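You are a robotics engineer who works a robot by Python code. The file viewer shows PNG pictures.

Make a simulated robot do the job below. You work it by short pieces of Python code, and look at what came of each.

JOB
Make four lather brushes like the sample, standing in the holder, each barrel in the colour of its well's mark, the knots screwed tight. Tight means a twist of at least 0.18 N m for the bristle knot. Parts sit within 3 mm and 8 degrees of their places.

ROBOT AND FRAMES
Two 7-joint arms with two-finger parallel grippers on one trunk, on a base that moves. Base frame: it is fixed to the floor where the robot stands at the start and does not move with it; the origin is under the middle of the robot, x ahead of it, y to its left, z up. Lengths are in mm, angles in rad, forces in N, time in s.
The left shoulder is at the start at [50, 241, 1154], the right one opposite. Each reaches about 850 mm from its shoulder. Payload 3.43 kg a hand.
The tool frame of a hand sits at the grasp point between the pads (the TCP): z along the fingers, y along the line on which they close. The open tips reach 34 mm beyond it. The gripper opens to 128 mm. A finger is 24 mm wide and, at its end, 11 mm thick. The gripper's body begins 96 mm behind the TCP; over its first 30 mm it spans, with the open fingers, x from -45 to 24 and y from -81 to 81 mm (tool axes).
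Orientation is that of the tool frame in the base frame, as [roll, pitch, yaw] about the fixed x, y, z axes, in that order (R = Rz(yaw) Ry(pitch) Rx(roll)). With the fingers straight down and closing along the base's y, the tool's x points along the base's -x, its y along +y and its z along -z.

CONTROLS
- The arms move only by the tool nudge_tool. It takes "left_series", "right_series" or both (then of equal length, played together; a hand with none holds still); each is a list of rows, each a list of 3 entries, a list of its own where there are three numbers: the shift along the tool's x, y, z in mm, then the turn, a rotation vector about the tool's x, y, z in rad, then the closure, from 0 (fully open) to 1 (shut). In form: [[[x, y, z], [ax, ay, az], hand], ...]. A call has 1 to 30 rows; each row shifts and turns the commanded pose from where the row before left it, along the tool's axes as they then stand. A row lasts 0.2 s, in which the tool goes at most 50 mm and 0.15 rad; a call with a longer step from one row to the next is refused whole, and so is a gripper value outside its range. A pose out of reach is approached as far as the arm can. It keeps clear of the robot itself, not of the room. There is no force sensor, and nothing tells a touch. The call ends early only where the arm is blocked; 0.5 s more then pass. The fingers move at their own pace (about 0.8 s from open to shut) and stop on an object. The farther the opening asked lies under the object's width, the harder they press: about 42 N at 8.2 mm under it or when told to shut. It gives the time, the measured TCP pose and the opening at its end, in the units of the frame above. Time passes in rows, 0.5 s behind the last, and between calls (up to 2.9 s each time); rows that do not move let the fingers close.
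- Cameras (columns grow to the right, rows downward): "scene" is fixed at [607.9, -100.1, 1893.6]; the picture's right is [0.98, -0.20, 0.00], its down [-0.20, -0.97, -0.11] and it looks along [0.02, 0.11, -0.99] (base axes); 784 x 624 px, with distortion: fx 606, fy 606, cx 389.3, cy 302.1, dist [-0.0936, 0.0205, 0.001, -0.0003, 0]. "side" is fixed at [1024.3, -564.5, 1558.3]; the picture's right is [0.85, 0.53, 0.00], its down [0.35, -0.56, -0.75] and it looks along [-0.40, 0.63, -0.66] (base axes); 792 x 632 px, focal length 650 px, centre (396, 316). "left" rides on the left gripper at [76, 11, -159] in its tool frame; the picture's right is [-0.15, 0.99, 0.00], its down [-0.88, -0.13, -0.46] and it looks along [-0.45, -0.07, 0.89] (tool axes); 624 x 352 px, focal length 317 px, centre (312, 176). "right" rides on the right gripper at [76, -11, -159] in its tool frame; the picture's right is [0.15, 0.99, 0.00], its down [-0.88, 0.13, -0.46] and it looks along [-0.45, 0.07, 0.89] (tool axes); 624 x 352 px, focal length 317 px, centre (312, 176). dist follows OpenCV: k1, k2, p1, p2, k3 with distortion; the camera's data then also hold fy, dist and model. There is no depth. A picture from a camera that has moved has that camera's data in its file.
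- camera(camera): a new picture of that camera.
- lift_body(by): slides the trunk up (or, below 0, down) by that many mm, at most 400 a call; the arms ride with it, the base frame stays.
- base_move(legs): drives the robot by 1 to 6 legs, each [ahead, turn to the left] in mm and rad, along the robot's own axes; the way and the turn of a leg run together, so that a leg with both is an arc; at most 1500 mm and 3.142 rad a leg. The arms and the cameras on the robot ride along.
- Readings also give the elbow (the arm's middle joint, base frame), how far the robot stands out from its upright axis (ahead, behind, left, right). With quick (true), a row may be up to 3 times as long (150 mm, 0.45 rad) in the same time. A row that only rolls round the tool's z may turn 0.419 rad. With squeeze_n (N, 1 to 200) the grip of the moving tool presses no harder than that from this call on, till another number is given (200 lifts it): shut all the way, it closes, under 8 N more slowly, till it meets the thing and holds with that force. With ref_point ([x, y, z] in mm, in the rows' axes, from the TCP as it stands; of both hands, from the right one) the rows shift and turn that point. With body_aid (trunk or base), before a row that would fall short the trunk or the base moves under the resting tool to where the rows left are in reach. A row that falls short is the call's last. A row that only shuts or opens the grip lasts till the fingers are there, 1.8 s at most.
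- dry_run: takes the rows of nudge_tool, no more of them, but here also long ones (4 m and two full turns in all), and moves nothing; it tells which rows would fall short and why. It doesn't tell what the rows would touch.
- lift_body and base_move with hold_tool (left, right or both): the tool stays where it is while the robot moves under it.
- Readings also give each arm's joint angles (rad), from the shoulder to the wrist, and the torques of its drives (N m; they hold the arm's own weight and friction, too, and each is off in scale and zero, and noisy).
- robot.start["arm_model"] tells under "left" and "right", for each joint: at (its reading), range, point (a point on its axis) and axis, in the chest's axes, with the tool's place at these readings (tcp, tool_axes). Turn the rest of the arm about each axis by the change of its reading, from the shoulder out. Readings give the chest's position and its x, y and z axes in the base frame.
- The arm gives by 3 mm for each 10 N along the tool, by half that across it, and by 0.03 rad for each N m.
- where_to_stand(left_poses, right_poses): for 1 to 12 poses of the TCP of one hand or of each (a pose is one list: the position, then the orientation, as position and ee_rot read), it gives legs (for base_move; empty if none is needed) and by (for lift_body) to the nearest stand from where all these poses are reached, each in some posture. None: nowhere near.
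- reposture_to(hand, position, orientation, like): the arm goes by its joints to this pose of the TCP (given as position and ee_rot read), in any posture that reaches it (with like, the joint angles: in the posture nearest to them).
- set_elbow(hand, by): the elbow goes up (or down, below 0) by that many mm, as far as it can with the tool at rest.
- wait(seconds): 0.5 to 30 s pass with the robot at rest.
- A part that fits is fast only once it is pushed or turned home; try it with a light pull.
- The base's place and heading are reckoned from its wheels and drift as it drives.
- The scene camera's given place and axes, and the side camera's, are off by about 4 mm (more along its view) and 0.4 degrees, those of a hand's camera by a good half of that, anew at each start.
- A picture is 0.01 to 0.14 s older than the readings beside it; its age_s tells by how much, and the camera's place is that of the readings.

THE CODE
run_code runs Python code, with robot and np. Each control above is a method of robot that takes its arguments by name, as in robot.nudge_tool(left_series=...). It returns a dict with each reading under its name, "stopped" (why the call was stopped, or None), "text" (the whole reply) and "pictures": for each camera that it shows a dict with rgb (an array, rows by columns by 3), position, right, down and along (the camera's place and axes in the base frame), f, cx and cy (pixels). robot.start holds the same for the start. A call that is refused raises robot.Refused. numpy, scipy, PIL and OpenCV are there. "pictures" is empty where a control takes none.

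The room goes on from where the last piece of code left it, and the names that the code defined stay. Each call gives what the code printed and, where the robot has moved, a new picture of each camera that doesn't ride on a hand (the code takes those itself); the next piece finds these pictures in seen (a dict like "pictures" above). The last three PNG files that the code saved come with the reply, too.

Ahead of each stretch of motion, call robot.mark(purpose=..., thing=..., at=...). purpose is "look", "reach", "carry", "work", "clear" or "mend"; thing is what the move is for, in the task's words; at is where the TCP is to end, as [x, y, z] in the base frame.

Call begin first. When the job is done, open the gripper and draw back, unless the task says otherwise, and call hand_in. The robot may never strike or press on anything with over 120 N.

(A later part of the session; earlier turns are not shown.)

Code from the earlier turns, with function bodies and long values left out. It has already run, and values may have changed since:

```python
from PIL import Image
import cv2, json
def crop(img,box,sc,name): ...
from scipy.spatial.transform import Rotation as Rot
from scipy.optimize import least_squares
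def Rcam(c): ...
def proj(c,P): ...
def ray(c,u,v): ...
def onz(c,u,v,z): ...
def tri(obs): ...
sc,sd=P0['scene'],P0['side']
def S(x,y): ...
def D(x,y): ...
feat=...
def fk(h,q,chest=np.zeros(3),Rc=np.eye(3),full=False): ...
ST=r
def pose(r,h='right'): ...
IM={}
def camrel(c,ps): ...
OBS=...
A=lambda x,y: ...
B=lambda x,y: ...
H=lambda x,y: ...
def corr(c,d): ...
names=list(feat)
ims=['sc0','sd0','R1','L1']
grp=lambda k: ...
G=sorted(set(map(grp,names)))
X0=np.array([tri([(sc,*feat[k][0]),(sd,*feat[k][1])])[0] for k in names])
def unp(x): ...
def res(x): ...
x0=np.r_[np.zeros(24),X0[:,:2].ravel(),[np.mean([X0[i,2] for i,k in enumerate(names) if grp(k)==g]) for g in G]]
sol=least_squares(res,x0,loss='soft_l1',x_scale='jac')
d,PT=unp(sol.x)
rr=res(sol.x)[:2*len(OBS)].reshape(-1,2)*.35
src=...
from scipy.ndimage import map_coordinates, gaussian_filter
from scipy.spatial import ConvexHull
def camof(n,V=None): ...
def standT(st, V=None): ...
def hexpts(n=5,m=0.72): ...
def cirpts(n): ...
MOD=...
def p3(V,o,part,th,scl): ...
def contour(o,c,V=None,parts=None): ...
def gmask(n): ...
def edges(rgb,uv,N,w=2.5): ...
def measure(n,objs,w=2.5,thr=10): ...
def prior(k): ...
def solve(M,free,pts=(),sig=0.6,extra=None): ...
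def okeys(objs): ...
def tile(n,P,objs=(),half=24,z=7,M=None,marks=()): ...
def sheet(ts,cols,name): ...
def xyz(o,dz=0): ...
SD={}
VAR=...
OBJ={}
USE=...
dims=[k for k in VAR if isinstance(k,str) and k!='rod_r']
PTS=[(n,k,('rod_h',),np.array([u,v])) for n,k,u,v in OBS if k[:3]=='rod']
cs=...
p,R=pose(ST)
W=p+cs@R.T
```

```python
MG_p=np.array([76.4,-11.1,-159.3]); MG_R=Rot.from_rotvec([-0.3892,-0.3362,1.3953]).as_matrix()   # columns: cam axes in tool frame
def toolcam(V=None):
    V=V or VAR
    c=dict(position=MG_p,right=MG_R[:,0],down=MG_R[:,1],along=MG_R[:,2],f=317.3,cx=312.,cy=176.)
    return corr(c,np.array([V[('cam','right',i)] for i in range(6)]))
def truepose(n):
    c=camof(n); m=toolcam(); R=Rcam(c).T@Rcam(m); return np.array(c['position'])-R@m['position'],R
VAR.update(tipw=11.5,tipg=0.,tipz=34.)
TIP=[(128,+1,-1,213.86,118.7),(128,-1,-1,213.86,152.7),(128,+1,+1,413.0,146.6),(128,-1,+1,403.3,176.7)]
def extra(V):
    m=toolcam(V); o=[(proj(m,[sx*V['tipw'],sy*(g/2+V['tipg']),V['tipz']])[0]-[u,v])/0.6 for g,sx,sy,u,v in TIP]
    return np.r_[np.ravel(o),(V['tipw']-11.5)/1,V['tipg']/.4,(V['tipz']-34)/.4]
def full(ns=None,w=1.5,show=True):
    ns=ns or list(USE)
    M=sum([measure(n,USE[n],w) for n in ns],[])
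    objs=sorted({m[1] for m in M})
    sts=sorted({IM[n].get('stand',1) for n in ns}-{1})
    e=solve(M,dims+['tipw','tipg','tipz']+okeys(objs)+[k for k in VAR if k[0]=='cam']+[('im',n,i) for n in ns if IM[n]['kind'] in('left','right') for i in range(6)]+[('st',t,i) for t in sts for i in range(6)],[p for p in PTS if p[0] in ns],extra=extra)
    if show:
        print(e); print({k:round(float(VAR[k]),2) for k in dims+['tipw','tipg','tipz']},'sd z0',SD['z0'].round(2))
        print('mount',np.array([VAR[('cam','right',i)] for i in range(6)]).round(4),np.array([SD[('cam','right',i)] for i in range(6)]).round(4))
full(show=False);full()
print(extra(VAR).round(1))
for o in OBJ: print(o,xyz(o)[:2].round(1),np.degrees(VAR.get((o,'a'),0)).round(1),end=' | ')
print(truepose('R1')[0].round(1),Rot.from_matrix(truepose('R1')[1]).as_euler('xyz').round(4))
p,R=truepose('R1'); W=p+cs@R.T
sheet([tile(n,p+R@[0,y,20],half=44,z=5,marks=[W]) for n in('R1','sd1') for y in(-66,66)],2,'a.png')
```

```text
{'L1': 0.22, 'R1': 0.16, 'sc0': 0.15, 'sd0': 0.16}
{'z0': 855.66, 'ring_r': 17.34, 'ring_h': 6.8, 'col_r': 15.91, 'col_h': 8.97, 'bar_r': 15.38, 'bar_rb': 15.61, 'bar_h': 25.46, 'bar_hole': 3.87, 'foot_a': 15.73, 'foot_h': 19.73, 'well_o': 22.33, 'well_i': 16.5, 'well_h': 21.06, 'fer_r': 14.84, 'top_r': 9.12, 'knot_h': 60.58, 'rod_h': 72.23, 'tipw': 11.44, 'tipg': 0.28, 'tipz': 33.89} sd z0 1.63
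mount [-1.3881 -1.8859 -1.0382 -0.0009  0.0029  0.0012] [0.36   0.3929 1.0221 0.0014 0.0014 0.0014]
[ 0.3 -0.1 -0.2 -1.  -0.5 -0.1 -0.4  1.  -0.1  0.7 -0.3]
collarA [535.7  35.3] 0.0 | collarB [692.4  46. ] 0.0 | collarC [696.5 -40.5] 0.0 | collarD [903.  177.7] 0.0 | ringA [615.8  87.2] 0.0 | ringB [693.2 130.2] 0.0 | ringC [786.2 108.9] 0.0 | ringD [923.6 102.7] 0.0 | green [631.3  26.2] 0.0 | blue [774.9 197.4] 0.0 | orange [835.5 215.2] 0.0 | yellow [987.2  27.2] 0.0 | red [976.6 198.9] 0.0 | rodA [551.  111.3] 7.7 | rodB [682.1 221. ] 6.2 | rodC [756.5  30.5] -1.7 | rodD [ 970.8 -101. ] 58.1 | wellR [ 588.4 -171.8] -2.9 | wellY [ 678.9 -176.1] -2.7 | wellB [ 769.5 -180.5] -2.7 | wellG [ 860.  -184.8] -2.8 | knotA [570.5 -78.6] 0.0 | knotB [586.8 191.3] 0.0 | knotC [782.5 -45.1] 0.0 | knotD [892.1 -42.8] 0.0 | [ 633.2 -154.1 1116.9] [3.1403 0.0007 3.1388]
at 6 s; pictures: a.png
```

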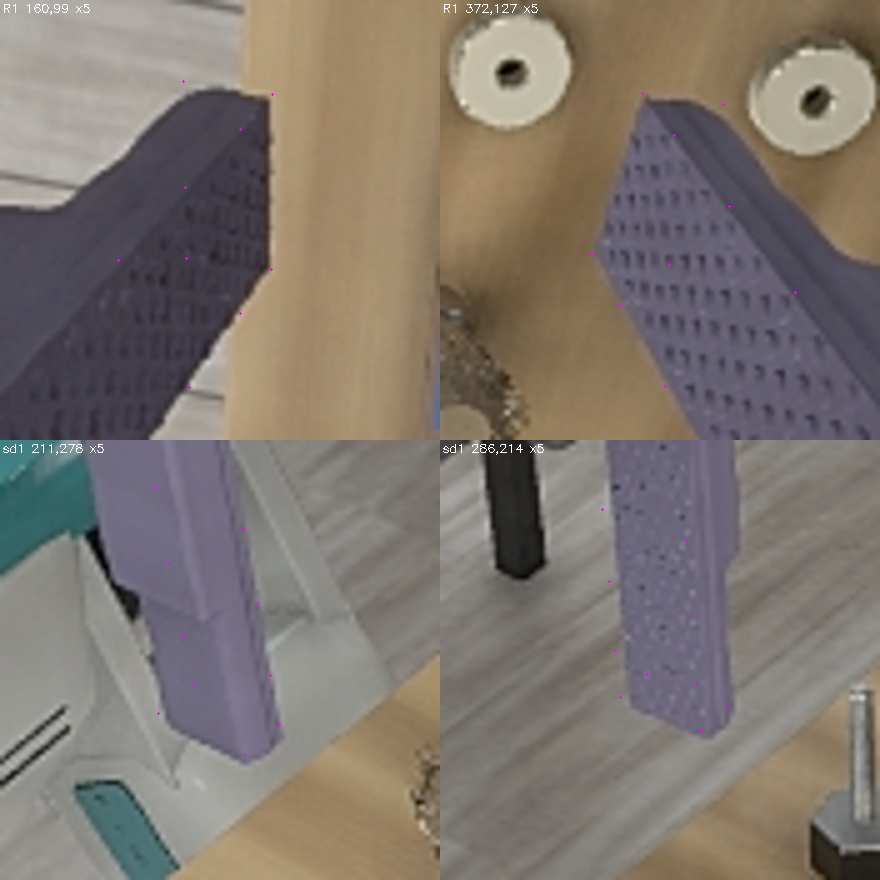

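```python
src2=r'''
def Rpsi(psi,lean=0.):
    # fingers down, tool x at azimuth psi (deg); lean (deg) about tool y: >0 tips the fingers toward tool +x
    a=np.radians(psi); x=np.array([np.cos(a),np.sin(a),0]); z=np.array([0,0,-1.]); R=np.stack([x,np.cross(z,x),z],1)
    return R@Rot.from_rotvec([0,np.radians(lean),0]).as_matrix()
def psiof(R): return np.degrees(np.arctan2(R[1,1],R[0,1]))+90
def clo(gap): return float(np.clip(1-gap/128.,0,1))
def curve(pts,rad=30):
    pts=[np.array(p,float) for p in pts]; out=[pts[0]]
    for i in range(1,len(pts)-1):
        a,b,c=pts[i-1],pts[i],pts[i+1]; ra=min(rad,np.linalg.norm(a-b)*(.5 if i>1 else .9)); rc=min(rad,np.linalg.norm(c-b)*(.5 if i<len(pts)-2 else .9))
        A_=b+(a-b)/max(np.linalg.norm(a-b),1e-9)*ra; C_=b+(c-b)/max(np.linalg.norm(c-b),1e-9)*rc
        for t in np.linspace(0,1,12): out.append((1-t)**2*A_+2*t*(1-t)*b+t*t*C_)
    out.append(pts[-1]); out=np.array(out); s_=np.r_[0,np.cumsum(np.linalg.norm(np.diff(out,axis=0),axis=1))]
    return out,s_
def plan(p0,R0_,pts,R1=None,v=42,rad=30,turn=(0,1),acc=14,dec=10,n=None,dpsi=None):
    # poses along a rounded path; the turn runs between the given shares of the way
    R1=R0_ if R1 is None else R1
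    out,s_=curve([p0]+list(pts),rad); L=s_[-1]
    rv=Rot.from_matrix(R0_.T@R1).as_rotvec() if dpsi is None else np.array([0,0,-np.radians(dpsi)]); ang=np.linalg.norm(rv)
    for N in range(n or 1,60):
        i=np.arange(N); st=np.minimum(np.minimum(acc*(i+.8),dec*(N-i-.4)),v)
        if st.sum()<L: continue
        u=np.cumsum(st)/st.sum(); ss=u*L
        i0=np.searchsorted(u,turn[0],side='right') if turn[0]>0 else 0; i1=min(np.searchsorted(u,turn[1]-1e-9),N-1)
        w=np.zeros(N); m=i1-i0+1
        if m<1: continue
        w[i0:i1+1]=np.minimum(np.minimum(np.arange(m)+1,m-np.arange(m)),2); w/=w.sum()
        if w.max()*ang<=0.145: break
    f=np.cumsum(w)
    return [(np.array([np.interp(q,s_,out[:,k]) for k in range(3)]),R0_@Rot.from_rotvec(rv*t).as_matrix()) for q,t in zip(ss,f)]
def torows(p,R,poses,c):
    rows=[]; cs_=c if isinstance(c,(list,np.ndarray)) else [c]*len(poses)
    for (q,Q),cc in zip(poses,cs_):
        rows.append([(R.T@(q-p)).tolist(),Rot.from_matrix(R.T@Q).as_rotvec().tolist(),float(cc)]); p,R=q,Q
    return rows
LOG=[]
def run(poses,c,left=None,**kw):
    global CMD,LAST,GRIP
    rows=torows(*CMD,poses,c); a=dict(right_series=rows)
    if left is not None: a['left_series']=left+[[[0,0,0],[0,0,0],left[-1][2]]]*(len(rows)-len(left))
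    r=robot.nudge_tool(**a,**kw); LAST=r; GRIP=rows[-1][2]
    p,R=pose(r); e=p-poses[-1][0]; er=Rot.from_matrix(R@poses[-1][1].T).as_rotvec()
    CMD=poses[-1]; LOG.append((CMD,r))
    print(f"t {r['time_s']} n {len(rows)} at {p} err {e.round(1)} rot {er.round(3)} gap {r['right_finger_gap']} q {r['right_joint angles']} tq {r['right_joint torques']} chest {r['chest position'][2]}")
    if r['stopped']: print('STOPPED',r['stopped']); CMD=(p,R)
    return r
def dry(poses,c=0.5,start=None):
    print(robot.dry_run(right_series=torows(*(start or CMD),poses,c))['text'])
def hold(n=1): return [CMD]*n
STAND=1; NI=[1]
def snap(objs=None,w=(3,2,1.5),skip=()):
    NI[0]+=1; n=f'R{NI[0]}'; c=robot.camera(camera='right')['pictures']['right']
    IM[n]=dict(cam=c,kind='right',pose=pose(LAST),stand=STAND,cmd=CMD,gap=LAST['right_finger_gap']); return n
def show(n,objs,name='h.png',z=2,marks=()):
    c=camof(n); t=cv2.resize(IM[n]['cam']['rgb'],None,fx=z,fy=z,interpolation=cv2.INTER_CUBIC)
    for o in objs:
        for part,th,scl,uv,N in contour(o,c):
            for q in uv*z:
                if 0<=q[0]<t.shape[1] and 0<=q[1]<t.shape[0]: t[int(q[1]),int(q[0])]=(0,255,255)
    Image.fromarray(t[:int(300*z)]).save(name)
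def inview(n,cands=None):
    c=camof(n); m=gmask(n); out=[]
    for o in (cands or OBJ):
        if OBJ[o].get('gone'): continue
        P=xyz(o,10)
        if (P-c['position'])@c['along']<50: continue
        u,v=proj(c,P)[0]
        if 6<u<618 and 6<v<346 and not m[int(v),int(u)]: out.append(o)
    return out
def locate(n,objs,ws=(4,2.5,1.5,1.5),more=()):
    for w in ws: e=solve(measure(n,objs,w),[('im',n,i) for i in range(6)]+list(more))
    p,R=truepose(n); return e,p,R
'''
open('mot.py','w').write(src2); exec(src2)
MOD['well']=[('x','well_o',('well_h',),'all'),('x','well_i',('well_h',),'all'),('x','well_o',('board_h',),'near')]
VAR['board_h']=13.; dims.append('board_h')
_c=contour
full(['sc0','sd0','R1','L1'])
CMD=truepose('R1'); CMD=((CMD[0]+pose(ST)[0])/2,CMD[1]); LAST=ST
o='rodA'; psi=np.degrees(VAR[(o,'a')])+150
tgt=xyz(o,VAR['rod_h']+10+34)
ps=plan(*CMD,[[560,70,1010],tgt],Rpsi(psi),rad=60); print(len(ps),tgt)
pL,RL=pose(ST,'left'); left=torows(pL,RL,plan(pL,RL,[[490,395,1170]]),0)
rows=torows(*CMD,ps,clo(56)); left2=left+[[[0,0,0],[0,0,0],0]]*(len(rows)-len(left))
print(robot.dry_run(right_series=rows,left_series=left2)['text'])
```

```text
{'L1': 0.22, 'R1': 0.16, 'sc0': 0.15, 'sd0': 0.16}
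{'z0': 855.66, 'ring_r': 17.34, 'ring_h': 6.8, 'col_r': 15.91, 'col_h': 8.97, 'bar_r': 15.38, 'bar_rb': 15.61, 'bar_h': 25.46, 'bar_hole': 3.87, 'foot_a': 15.73, 'foot_h': 19.74, 'well_o': 22.3, 'well_i': 16.5, 'well_h': 21.07, 'fer_r': 14.83, 'top_r': 9.12, 'knot_h': 60.58, 'rod_h': 72.24, 'board_h': 13.49, 'tipw': 11.44, 'tipg': 0.29, 'tipz': 33.89} sd z0 1.63
mount [-1.3705 -1.8657 -1.071  -0.0008  0.0029  0.0011] [0.3585 0.3919 1.0216 0.0014 0.0014 0.0014]
11 [550.95021976 111.30510412 971.90146812]
left hand would fall short: row 7, 8, 9 (row 7: joint 1, 6 at its end (1 is at the shoulder); short by 26.0 mm and 0.0 rad; another posture of the arm reaches the last pose; with body_aid the robot looks for a place from which the rows are in reach)
at 6 s; pictures: scene, side
```

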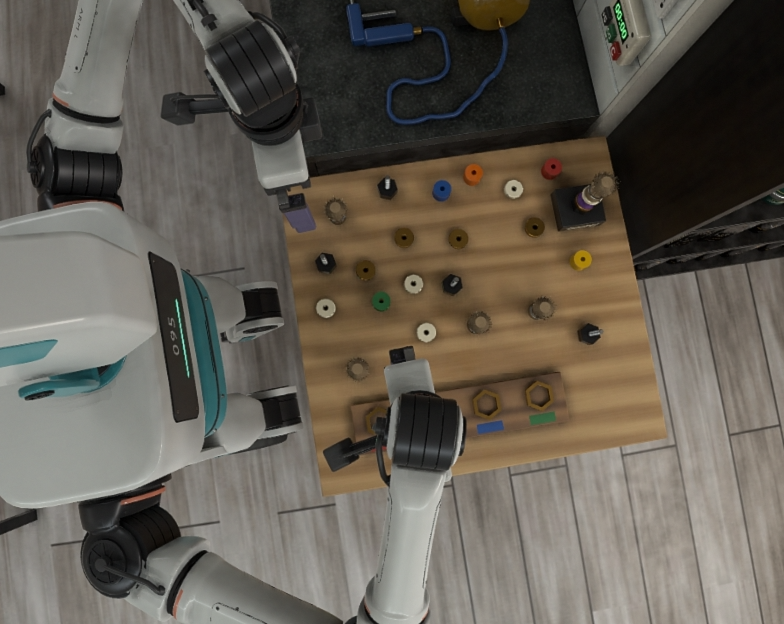

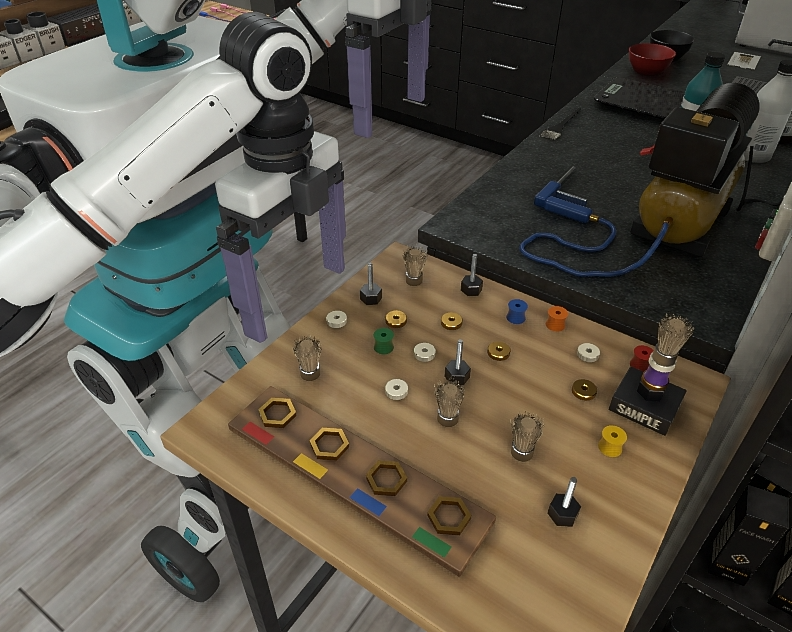

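```python
left=torows(pL,RL,plan(pL,RL,[[520,400,1100]]),0)
left2=left+[[[0,0,0],[0,0,0],0]]*(len(rows)-len(left))
dr=robot.dry_run(right_series=rows,left_series=left2); print(dr)
if 'short' not in dr['text']:
    robot.mark(purpose='reach',thing='hex foot for the red well',at=tgt.tolist())
    r=run(ps,clo(56),left=left); print(r['left_position'],r['left_elbow'],r['right_elbow'])
    n=snap(); ob=inview(n); print(ob); e,p,R=locate(n,ob); print(e,p.round(1),Rot.from_matrix(R@CMD[1].T).as_rotvec().round(4)); show(n,ob)
```

```text
{'stopped': None, 'text': 'every row is in reach', 'every row is in reach': '', 'pictures': {}}
t 8.8 n 11 at [551.9 112.3 973.4] err [0.9 1.  1.5] rot [ 0.003 -0.002  0.002] gap 55.6 q [1.815, -0.113, -1.611, 1.588, -1.332, 1.499, -1.066] tq [11.42, 2.42, 7.07, -1.71, -0.04, -0.05, 0.01] chest 1151.4
[520.3, 397.6, 1099.9] [293.9, 547.0, 1199.9] [565.0, -189.1, 1223.6]
['collarA', 'ringA', 'ringB', 'rodA', 'rodB', 'wellR', 'knotA', 'knotB']
{'R2': 0.23} [551.2 113.8 971.9] [ 0.0029 -0.0009  0.0019]
at 9 s; pictures: scene, side, h.png
```

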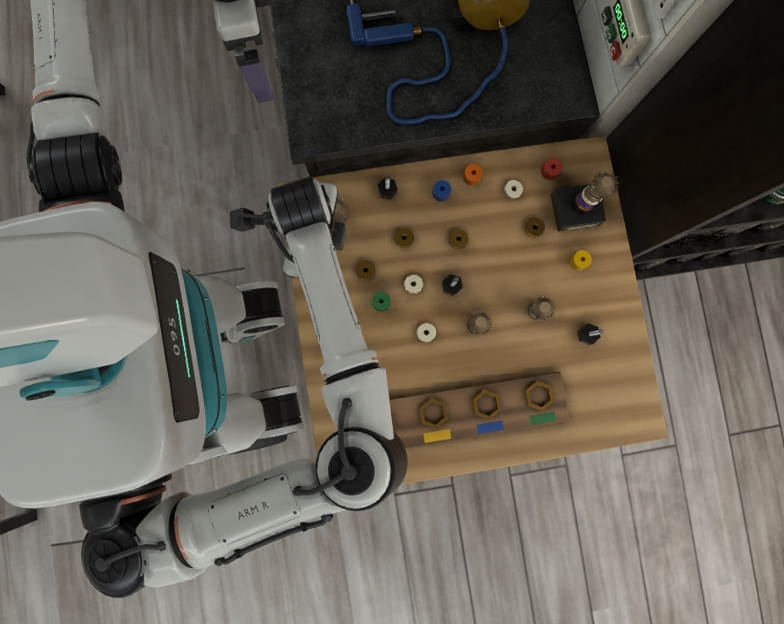

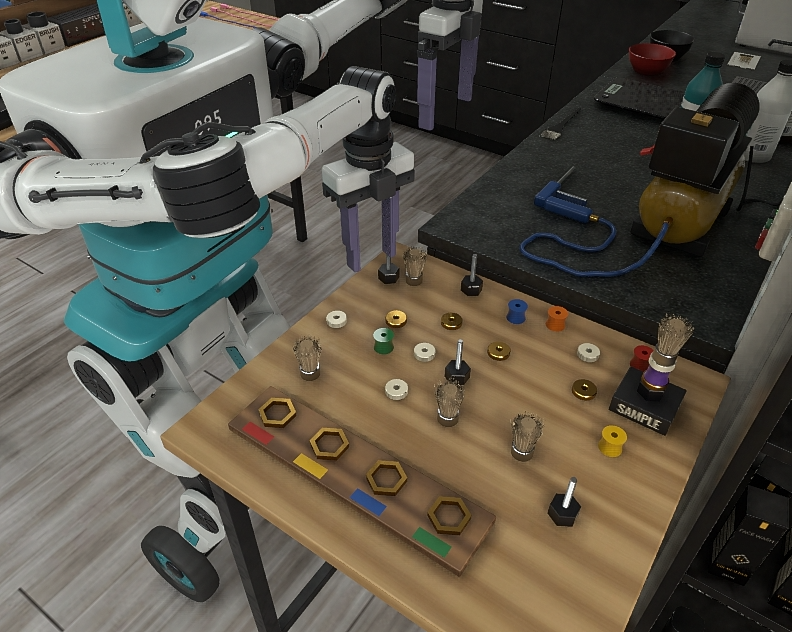

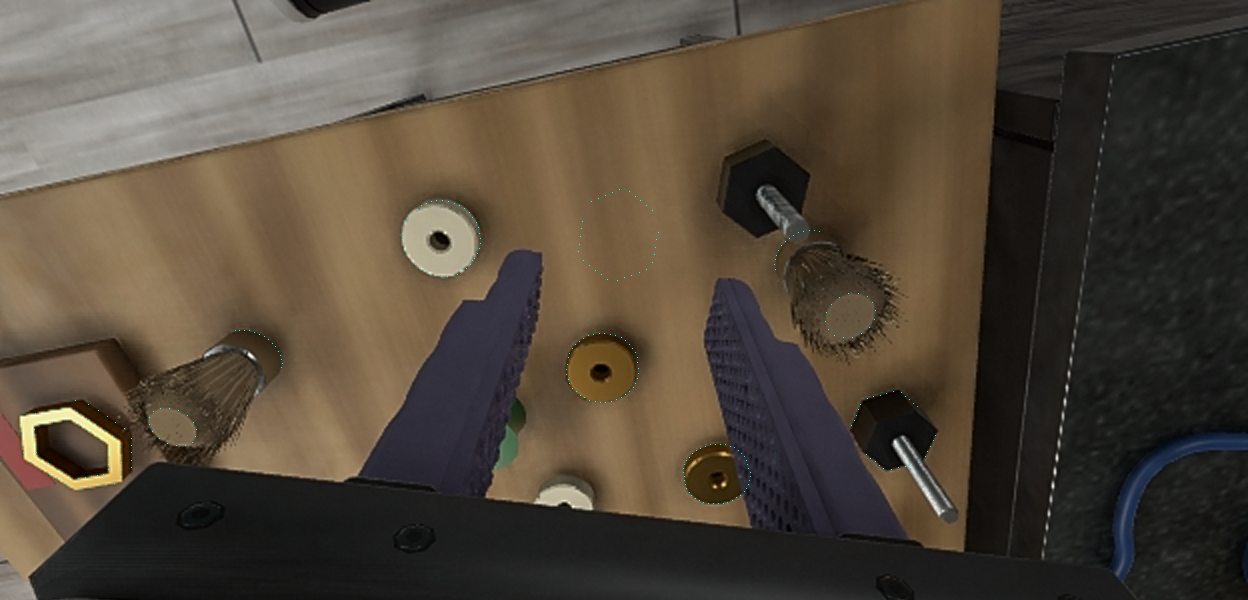

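```python
def fixedshot(tag):
    IM['sd'+tag]=dict(cam=robot.camera(camera='side')['pictures']['side'],kind='side'); IM['sc'+tag]=dict(cam=robot.camera(camera='scene')['pictures']['scene'],kind='scene')
fixedshot('2')
def rename(o,new):
    # keep the old place as a landmark of the old pictures
    OBJ[new]=dict(OBJ[o]); OBJ[new]['gone']=True
    for a in'xya':
        if (o,a) in VAR: VAR[(new,a)]=VAR[(o,a)]
    for n in USE: USE[n]=[new if k==o else k for k in USE[n]]
    for i,p in enumerate(PTS):
        if p[1]==o: PTS[i]=(p[0],new,p[2],p[3])
rename('rodA','rodA_0')
P=onz(camof('R2'),766/2,194/2,VAR['z0']+VAR['foot_h']); print(P)
VAR[('rodA','x')],VAR[('rodA','y')]=P[:2]
def bestyaw(o,ns):
    best=[]
    for a in np.radians(np.arange(0,60,3)):
        VAR[(o,'a')]=a; sc_=0
        for n in ns:
            for m in measure(n,[o],2): sc_+=np.exp(-(((proj(camof(n),p3(VAR,o,m[2],m[3],m[4]))-m[5])*m[6]).sum(1))**2/1.).sum()
        best.append((sc_,a))
    VAR[(o,'a')]=max(best)[1]
bestyaw('rodA',['R2','sd2'])
USE['R2']=['collarA','ringA','ringB','rodA','rodB','wellR','knotA','knotB']; USE['sd2']=['rodA','rodB','collarA','ringB','blue','knotB']
for w in(3,2,1.5): full(w=w,show=w==1.5)
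print(xyz('rodA').round(1),np.degrees(VAR[('rodA','a')]),xyz('knotB').round(1),truepose('R2')[0].round(1))
sheet([tile('R2',xyz(o,10),[o],half=34,z=5) for o in['collarA','ringA','rodA']]+[tile('sd2',xyz(o,10),[o],half=34,z=5) for o in['rodA']]+[tile('R2',xyz(o,30),[o],half=34,z=5) for o in['knotB','knotA']],3,'a.png')
```

```text
[545.83036449 173.79607239 875.39480456]
{'L1': 0.23, 'R1': 0.16, 'R2': 0.23, 'sc0': 0.16, 'sd0': 0.16, 'sd2': 0.13}
{'z0': 857.73, 'ring_r': 17.21, 'ring_h': 6.87, 'col_r': 15.87, 'col_h': 8.85, 'bar_r': 15.31, 'bar_rb': 15.56, 'bar_h': 25.33, 'bar_hole': 3.85, 'foot_a': 15.72, 'foot_h': 19.57, 'well_o': 22.2, 'well_i': 16.41, 'well_h': 21.01, 'fer_r': 14.76, 'top_r': 9.07, 'knot_h': 60.35, 'rod_h': 71.92, 'board_h': 13.4, 'tipw': 11.45, 'tipg': 0.34, 'tipz': 33.88} sd z0 1.12
mount [-1.3443 -1.8324 -1.2813 -0.0007  0.0029  0.0006] [0.3072 0.3596 0.996  0.0012 0.0011 0.0012]
[545.7 172.3 857.7] 9.95280327622136 [586.5 189.5 857.7] [551.5 112.5 972.4]
at 9 s; pictures: a.png
```

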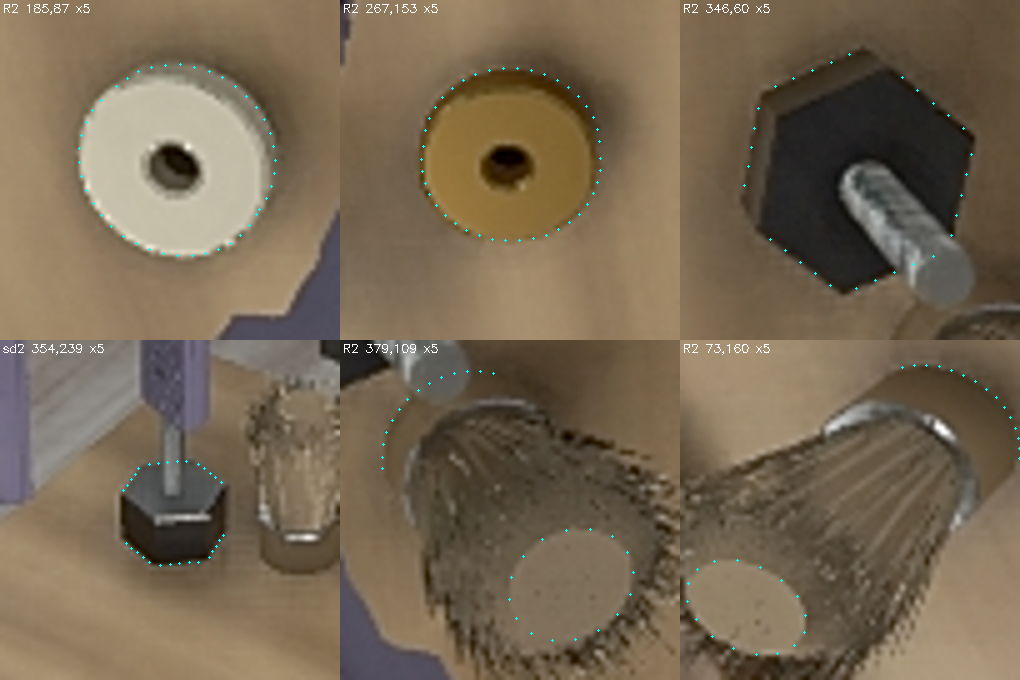

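```python
o='rodA'; psi=np.degrees(VAR[(o,'a')])+210
tgt=xyz(o,VAR['rod_h']+8+34)
ps=plan(*CMD,[(CMD[0]+tgt)/2+[0,0,6],tgt],Rpsi(psi))
robot.mark(purpose='reach',thing='hex foot for the red well',at=xyz(o,44.5).tolist())
r=run(ps,clo(52))
n=snap(); ob=inview(n); print(ob); e,p,R=locate(n,ob); print(e,p.round(1),tgt.round(1),Rot.from_matrix(R@CMD[1].T).as_rotvec().round(4)); show(n,ob)
```

```text
t 10.7 n 9 at [544.6 169.5 972.9] err [-1.1 -2.8  1.3] rot [ 0.003  0.004 -0.131] gap 51.5 q [1.756, -0.305, -1.557, 1.365, -1.386, 1.564, -2.04] tq [12.06, 1.86, 6.49, -1.7, 0.19, -0.04, 0.0] chest 1151.4
['collarB', 'ringA', 'ringB', 'green', 'rodA', 'rodB', 'rodC', 'knotB']
{'R3': 0.28} [544.1 170.  971.9] [545.7 172.3 971.6] [ 0.002   0.0043 -0.1307]
at 11 s; pictures: scene, side, h.png
```

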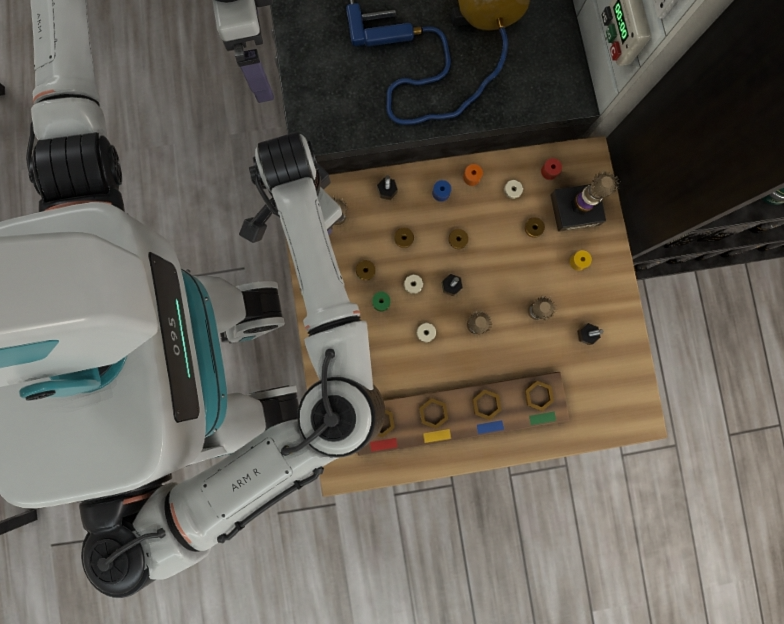

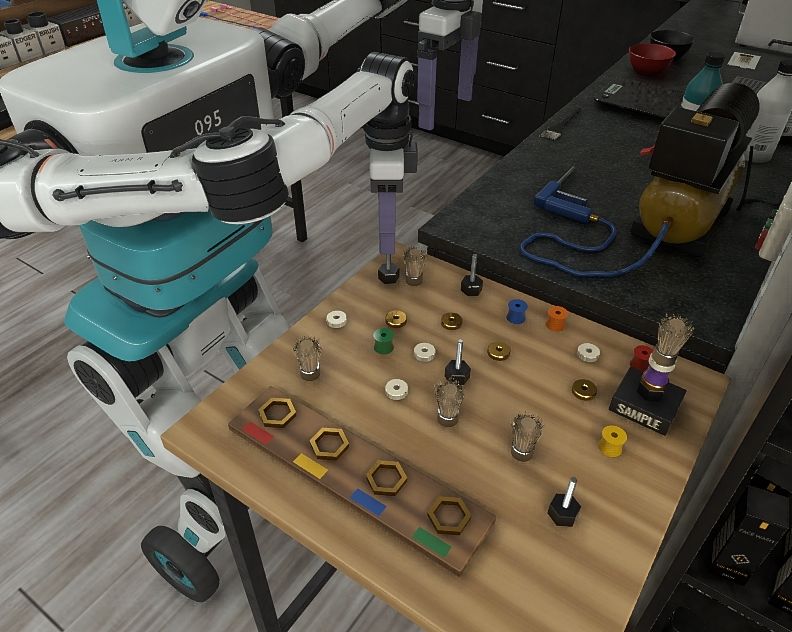

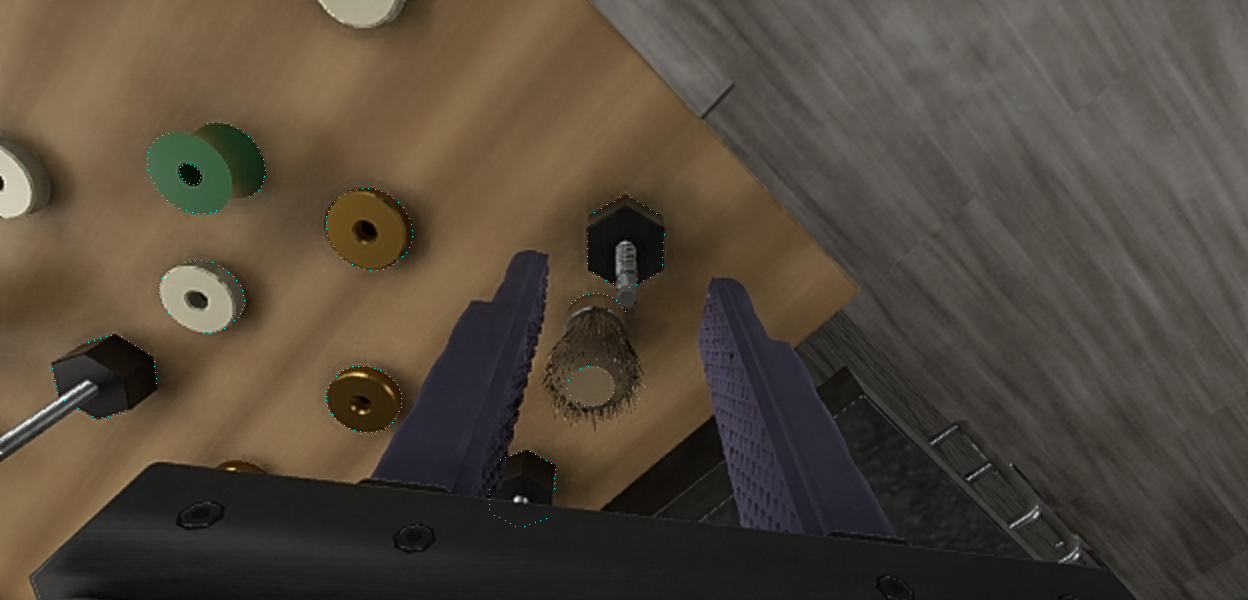

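```python
print(r['text']); print([k for k in r]); print(LOG[0][1]['text'][-300:])
print(np.round([np.r_[a,b] for a,b,c in torows(*LOG[0][0],ps,0)],3))
```

```text
time_s: 10.7
left_position: [520.2, 397.6, 1100.0]
left_ee_rot: [-3.141, -0.002, -3.141]
left_finger_gap: 127.9
left_joint angles: [2.957, 1.445, -2.372, 2.059, 1.99, -2.009, 0.646]
left_joint torques: [7.6, -9.82, 3.66, -0.52, -0.04, -0.03, 0.04]
left_elbow: [293.9, 547.0, 1199.9]
right_position: [544.6, 169.5, 972.9]
right_ee_rot: [3.137, -0.001, -2.575]
right_finger_gap: 51.5
right_joint angles: [1.756, -0.305, -1.557, 1.365, -1.386, 1.564, -2.04]
right_joint torques: [12.06, 1.86, 6.49, -1.7, 0.19, -0.04, 0.0]
right_elbow: [555.3, -131.1, 1208.1]
right hand out of reach, approached as far as the arm can: row 8 (row 8: the arm would meet the robot's body; short by 2.0 mm and 0.07 rad)
right joints allow a turn about the tool's z of: [0.175, -0.873]
trunk travel left (down, up): [-325.0, 76.0]
robot x, y, heading: [220.2, -1.7, -0.009]
stands out: [395.0, 280.0, 611.0, 305.0]
chest position: [220.9, -1.5, 1151.4]
chest axes: [[1.0, -0.0031, 0.0], [0.0031, 1.0, 0.0], [0.0, 0.0, 1.0]]
['stopped', 'text', 'time_s', 'left_position', 'left_ee_rot', 'left_finger_gap', 'left_joint angles', 'left_joint torques', 'left_elbow', 'right_position', 'right_ee_rot', 'right_finger_gap', 'right_joint angles', 'right_joint torques', 'right_elbow', 'right hand out of reach, approached as far as the arm can', "right joints allow a turn about the tool's z of", 'trunk travel left (down, up)', 'robot x, y, heading', 'stands out', 'chest position', 'chest axes', 'pictures']
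ight joints allow a turn about the tool's z of: [4.189, -1.92]
trunk travel left (down, up): [-325.0, 76.0]
robot x, y, heading: [220.2, -1.7, -0.009]
stands out: [405.0, 280.0, 612.0, 297.0]
chest position: [220.9, -1.5, 1151.4]
chest axes: [[1.0, -0.0031, 0.0], [0.0031, 1.0, 0.0], [0.0, 0.0, 1.0]]
[[ 1.273  2.477 -0.534 -0.     0.    -0.068]
 [ 2.489  5.777 -1.064 -0.     0.    -0.136]
 [ 2.639  9.499 -1.125 -0.     0.    -0.136]
 [ 1.432 10.525 -0.431 -0.     0.    -0.136]
 [-0.006 10.624  0.37  -0.     0.    -0.136]
 [-1.232  8.98   0.942 -0.     0.    -0.136]
 [-1.747  6.259  1.046 -0.     0.    -0.136]
 [-1.579  3.654  0.754 -0.     0.    -0.136]
 [-0.771  1.275  0.298 -0.     0.    -0.068]]
at 11 s; pictures: none, as the robot has not moved
```

```python
print(robot.dry_run(right_series=[[[0,0,0],[0,0,0],GRIP]])['text'])
USE['R3']=['collarB','ringA','ringB','green','rodA','rodC','knotB']; full()
p,R=truepose('R3'); print(p.round(1),psiof(R),xyz('rodA').round(1),np.degrees(VAR[('rodA','a')]))
for dpsi in(0,4,7.5):
    g=xyz('rodA',44.5); pp=plan(p,R,[g+[0,0,45],g],Rpsi(psiof(R)+dpsi),v=25); print(dpsi,end=' '); dry(pp,start=(p,R))
```

```text
every row is in reach
{'L1': 0.24, 'R1': 0.17, 'R2': 0.23, 'R3': 0.24, 'sc0': 0.16, 'sd0': 0.16, 'sd2': 0.13}
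{'z0': 858.36, 'ring_r': 17.18, 'ring_h': 6.96, 'col_r': 15.93, 'col_h': 8.75, 'bar_r': 15.35, 'bar_rb': 15.58, 'bar_h': 25.4, 'bar_hole': 3.93, 'foot_a': 15.75, 'foot_h': 19.62, 'well_o': 22.21, 'well_i': 16.42, 'well_h': 20.92, 'fer_r': 14.77, 'top_r': 9.08, 'knot_h': 60.34, 'rod_h': 71.96, 'board_h': 13.3, 'tipw': 11.49, 'tipg': 0.49, 'tipz': 33.94} sd z0 1.07
mount [-1.2657 -1.8801 -1.8607 -0.0007  0.0028  0.0019] [0.2751 0.3466 0.9135 0.0011 0.001  0.0011]
[544.5 170.6 972.2] 212.49642042673602 [545.9 172.9 858.4] 10.134448702075309
0 right hand would fall short: row 2, 3 (row 2: the arm would meet the robot's body; short by 8.0 mm and 0.0 rad; no clear posture reaches the last pose from here; it does with the tool turned by [0.052, 0.262, 0.0] rad about the base axes; with body_aid the robot looks for a place from which the rows are in reach)
4 right hand would fall short: row 2, 3 (row 2: the arm would meet the robot's body; short by 9.0 mm and 0.0 rad; no clear posture reaches the last pose from here; it does with the tool turned by [0.035, 0.262, 0.0] rad about the base axes; with body_aid the robot looks for a place from which the rows are in reach)
7.5 right hand would fall short: row 2, 3 (row 2: the arm would meet the robot's body; short by 9.0 mm and 0.017 rad; no clear posture reaches the last pose from here; it does with the tool turned by [0.017, 0.262, 0.0] rad about the base axes; with body_aid the robot looks for a place from which the rows are in reach)
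at 11 s; pictures: scene, side
```

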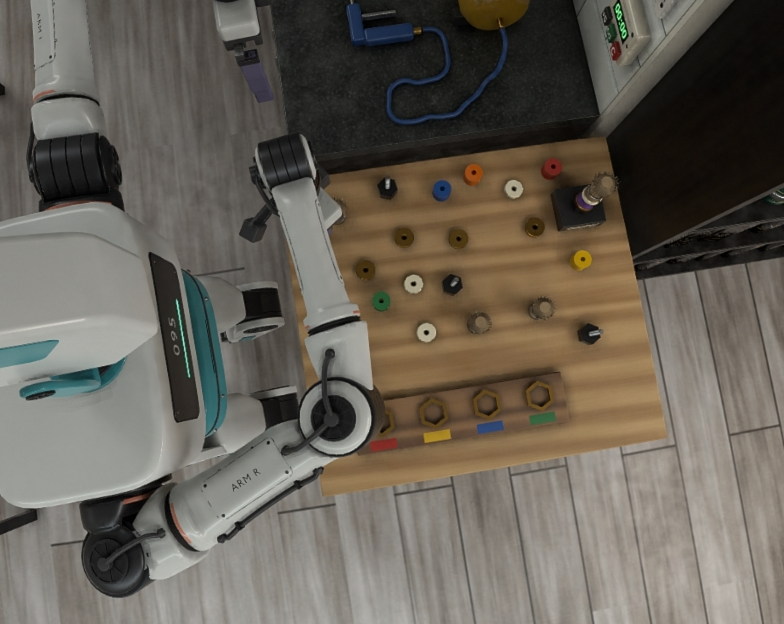

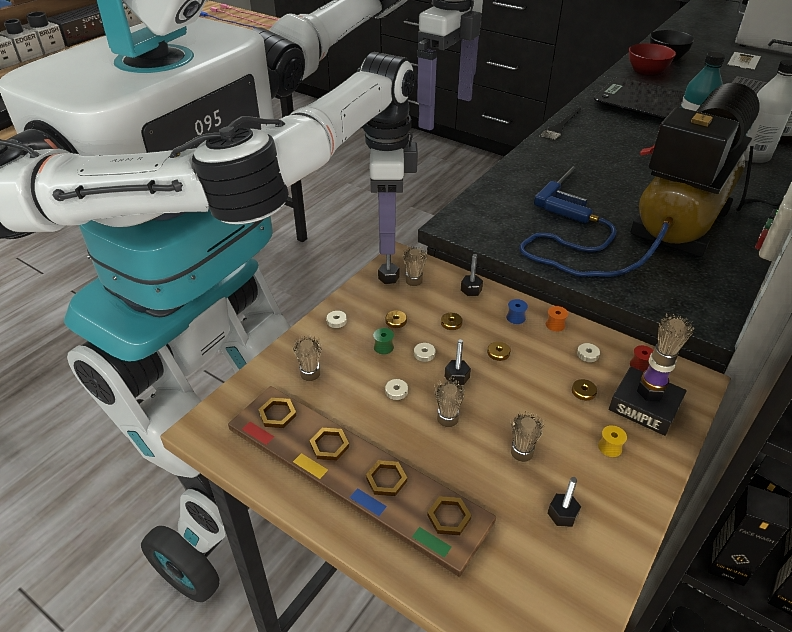

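```python
robot.mark(purpose='reach',thing='hex foot for the red well',at=xyz('rodA',44.5).tolist())
r=robot.base_move(legs=[[0,0.25]],hold_tool='right'); print(r['text'])
LAST=r; CMD=pose(r); STAND=2
n=snap(); ob=inview(n); print(ob)
for w in(6,4,2.5,1.5): e=solve(measure(n,ob,w),[('im',n,i) for i in range(6)]+[('st',2,i) for i in range(6)])
p,R=truepose(n); print(e,p.round(1),psiof(R),standT(2)); show(n,ob)
```

```text
time_s: 14.0
left_position: [408.4, 462.3, 1100.0]
left_ee_rot: [-3.14, -0.004, -2.88]
left_finger_gap: 127.9
left_joint angles: [2.943, 1.447, -2.365, 2.061, 1.986, -2.007, 0.648]
left_joint torques: [8.26, -9.72, 3.74, -0.6, -0.06, -0.08, 0.05]
left_elbow: [152.0, 550.4, 1204.1]
right_position: [543.6, 173.8, 972.7]
right_ee_rot: [3.142, -0.002, -2.571]
right_finger_gap: 51.5
right_joint angles: [1.735, -0.024, -1.562, 1.604, -1.403, 1.573, -1.826]
right_joint torques: [12.75, 1.68, 6.84, -0.95, 0.06, 0.07, -0.05]
right_elbow: [619.9, -117.2, 1205.6]
trunk travel left (down, up): [-326.0, 76.0]
robot x, y, heading: [220.2, -1.0, 0.254]
stands out: [416.0, 280.0, 612.0, 293.0]
chest position: [221.1, -0.1, 1154.7]
chest axes: [[0.9669, 0.2551, 0.0], [-0.2551, 0.9669, -0.0001], [0.0, 0.0001, 1.0]]
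['collarB', 'ringA', 'ringB', 'green', 'rodA', 'rodC', 'knotB']
{'R4': 0.25} [544.4 172.1 972.4] 212.2776706548122 (array([[ 0.99996007,  0.0089359 , -0.00006941],
       [-0.00893591,  0.99996006, -0.0001475 ],
       [ 0.00006809,  0.00014811,  0.99999999]]), array([ 0.68424935,  2.69082154, -0.04051876]))
at 14 s; pictures: scene, side, h.png
```

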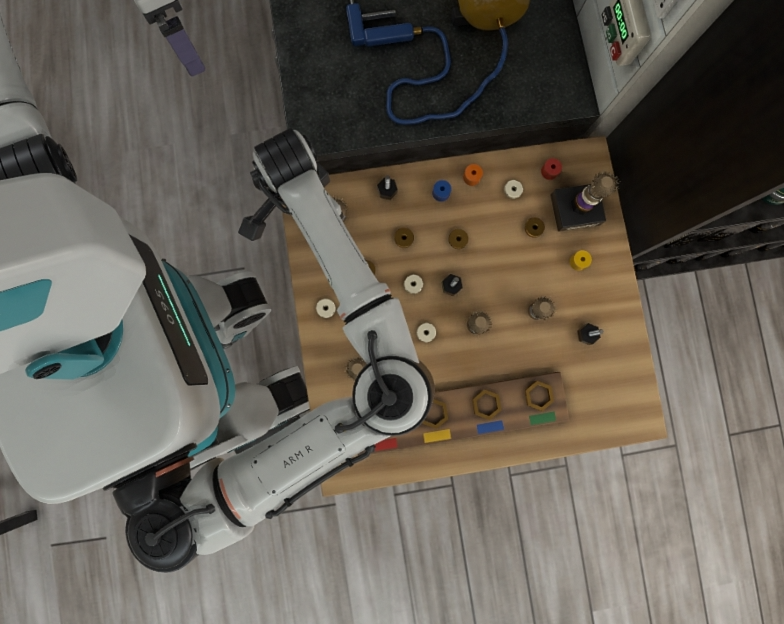

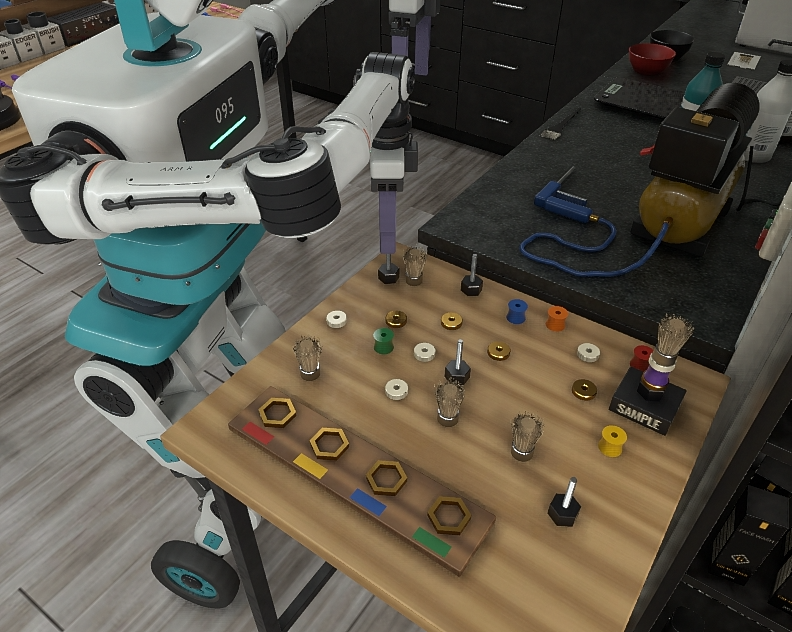

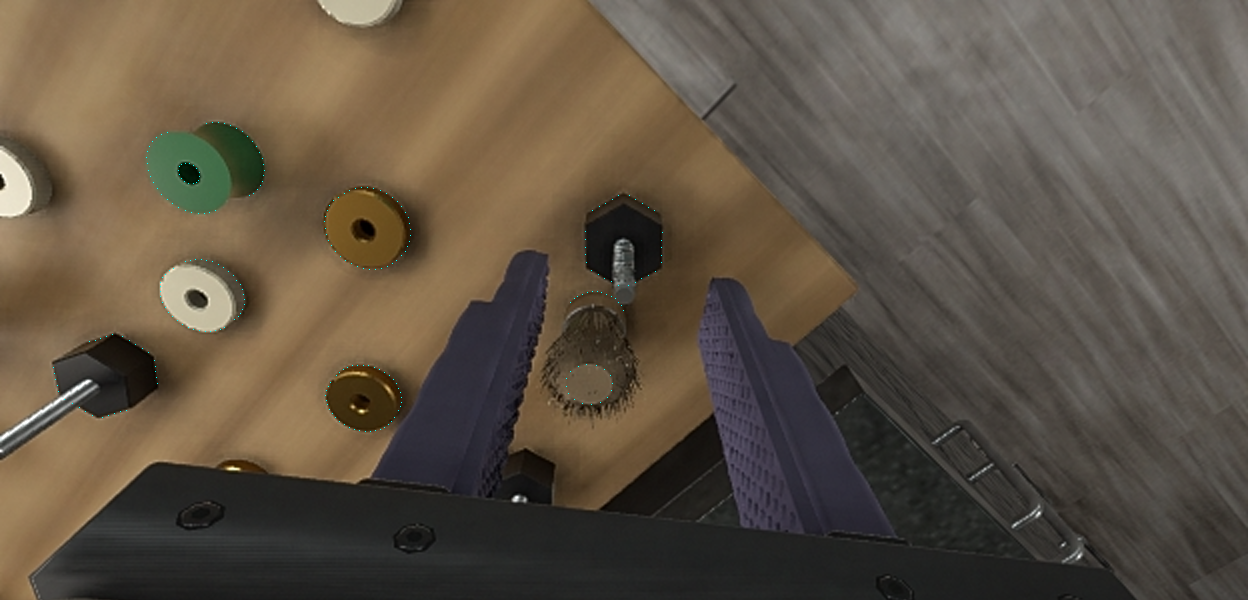

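```python
src3=r'''
def mpose(r):
    p,R=pose(r); Rs,t=standT(STAND); return Rs@p+t,Rs@R
def run(poses,c,check=True,**kw):
    global CMD,LAST,GRIP
    rows=torows(*CMD,poses,c)
    if check:
        t=robot.dry_run(right_series=rows)['text']
        if 'every row' not in t: raise RuntimeError(t)
    r=robot.nudge_tool(right_series=rows,**kw); LAST=r; GRIP=rows[-1][2]
    p,R=mpose(r); e=p-poses[-1][0]; er=Rot.from_matrix(R@poses[-1][1].T).as_rotvec()
    CMD=poses[-1]; LOG.append((CMD,r,STAND))
    print(f"t {r['time_s']} n {len(rows)} at {p.round(1)} err {e.round(1)} rot {er.round(3)} gap {r['right_finger_gap']} q {r['right_joint angles']} tq7 {r['right_joint torques'][6]}")
    odd=[l for l in r['text'].split('\n') if 'out of reach' in l or 'stopped' in l or 'blocked' in l]
    if r['stopped'] or odd: CMD=(p,R); raise RuntimeError(str(r['stopped'])+str(odd))
    return r
def look(skip=(),name='h.png',use=True,more=()):
    n=snap(); ob=[o for o in inview(n) if o not in skip]
    if use: USE[n]=ob
    e,p,R=locate(n,ob,more=more)
    print(n,e,ob,'true',p.round(1),'true-cmd',(p-CMD[0]).round(2),Rot.from_matrix(R@CMD[1].T).as_rotvec().round(4))
    if name: show(n,ob,name)
    return n,p,R
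'''
open('mot2.py','w').write(src3); exec(src3)
USE['R4']=ob
CMD=truepose('R4')
o='rodA'; psi=np.degrees(VAR[(o,'a')])+210; g=xyz(o,44.5)
ps=plan(*CMD,[g+[0,0,45],g],Rpsi(psi),v=25,turn=(0,.6))
r=run(ps+ps[-1:],[clo(52)]*len(ps)+[1],squeeze_n=25)
n,p,R=look(skip=['rodA'])
```

```text
t 16.9 n 6 at [544.8 172.5 903.9] err [-1.1 -0.4  1.1] rot [-0.003  0.004 -0.005] gap 31.0 q [1.621, -0.033, -1.665, 1.611, -1.52, 1.475, -1.948] tq7 -0.03
R5 {'R5': 0.47} ['collarB', 'ringA', 'ringB', 'green', 'knotB'] true [544.7 173.2 903.6] true-cmd [-1.16  0.35  0.73] [-0.0022  0.0033 -0.0047]
at 17 s; pictures: scene, side, h.png
```

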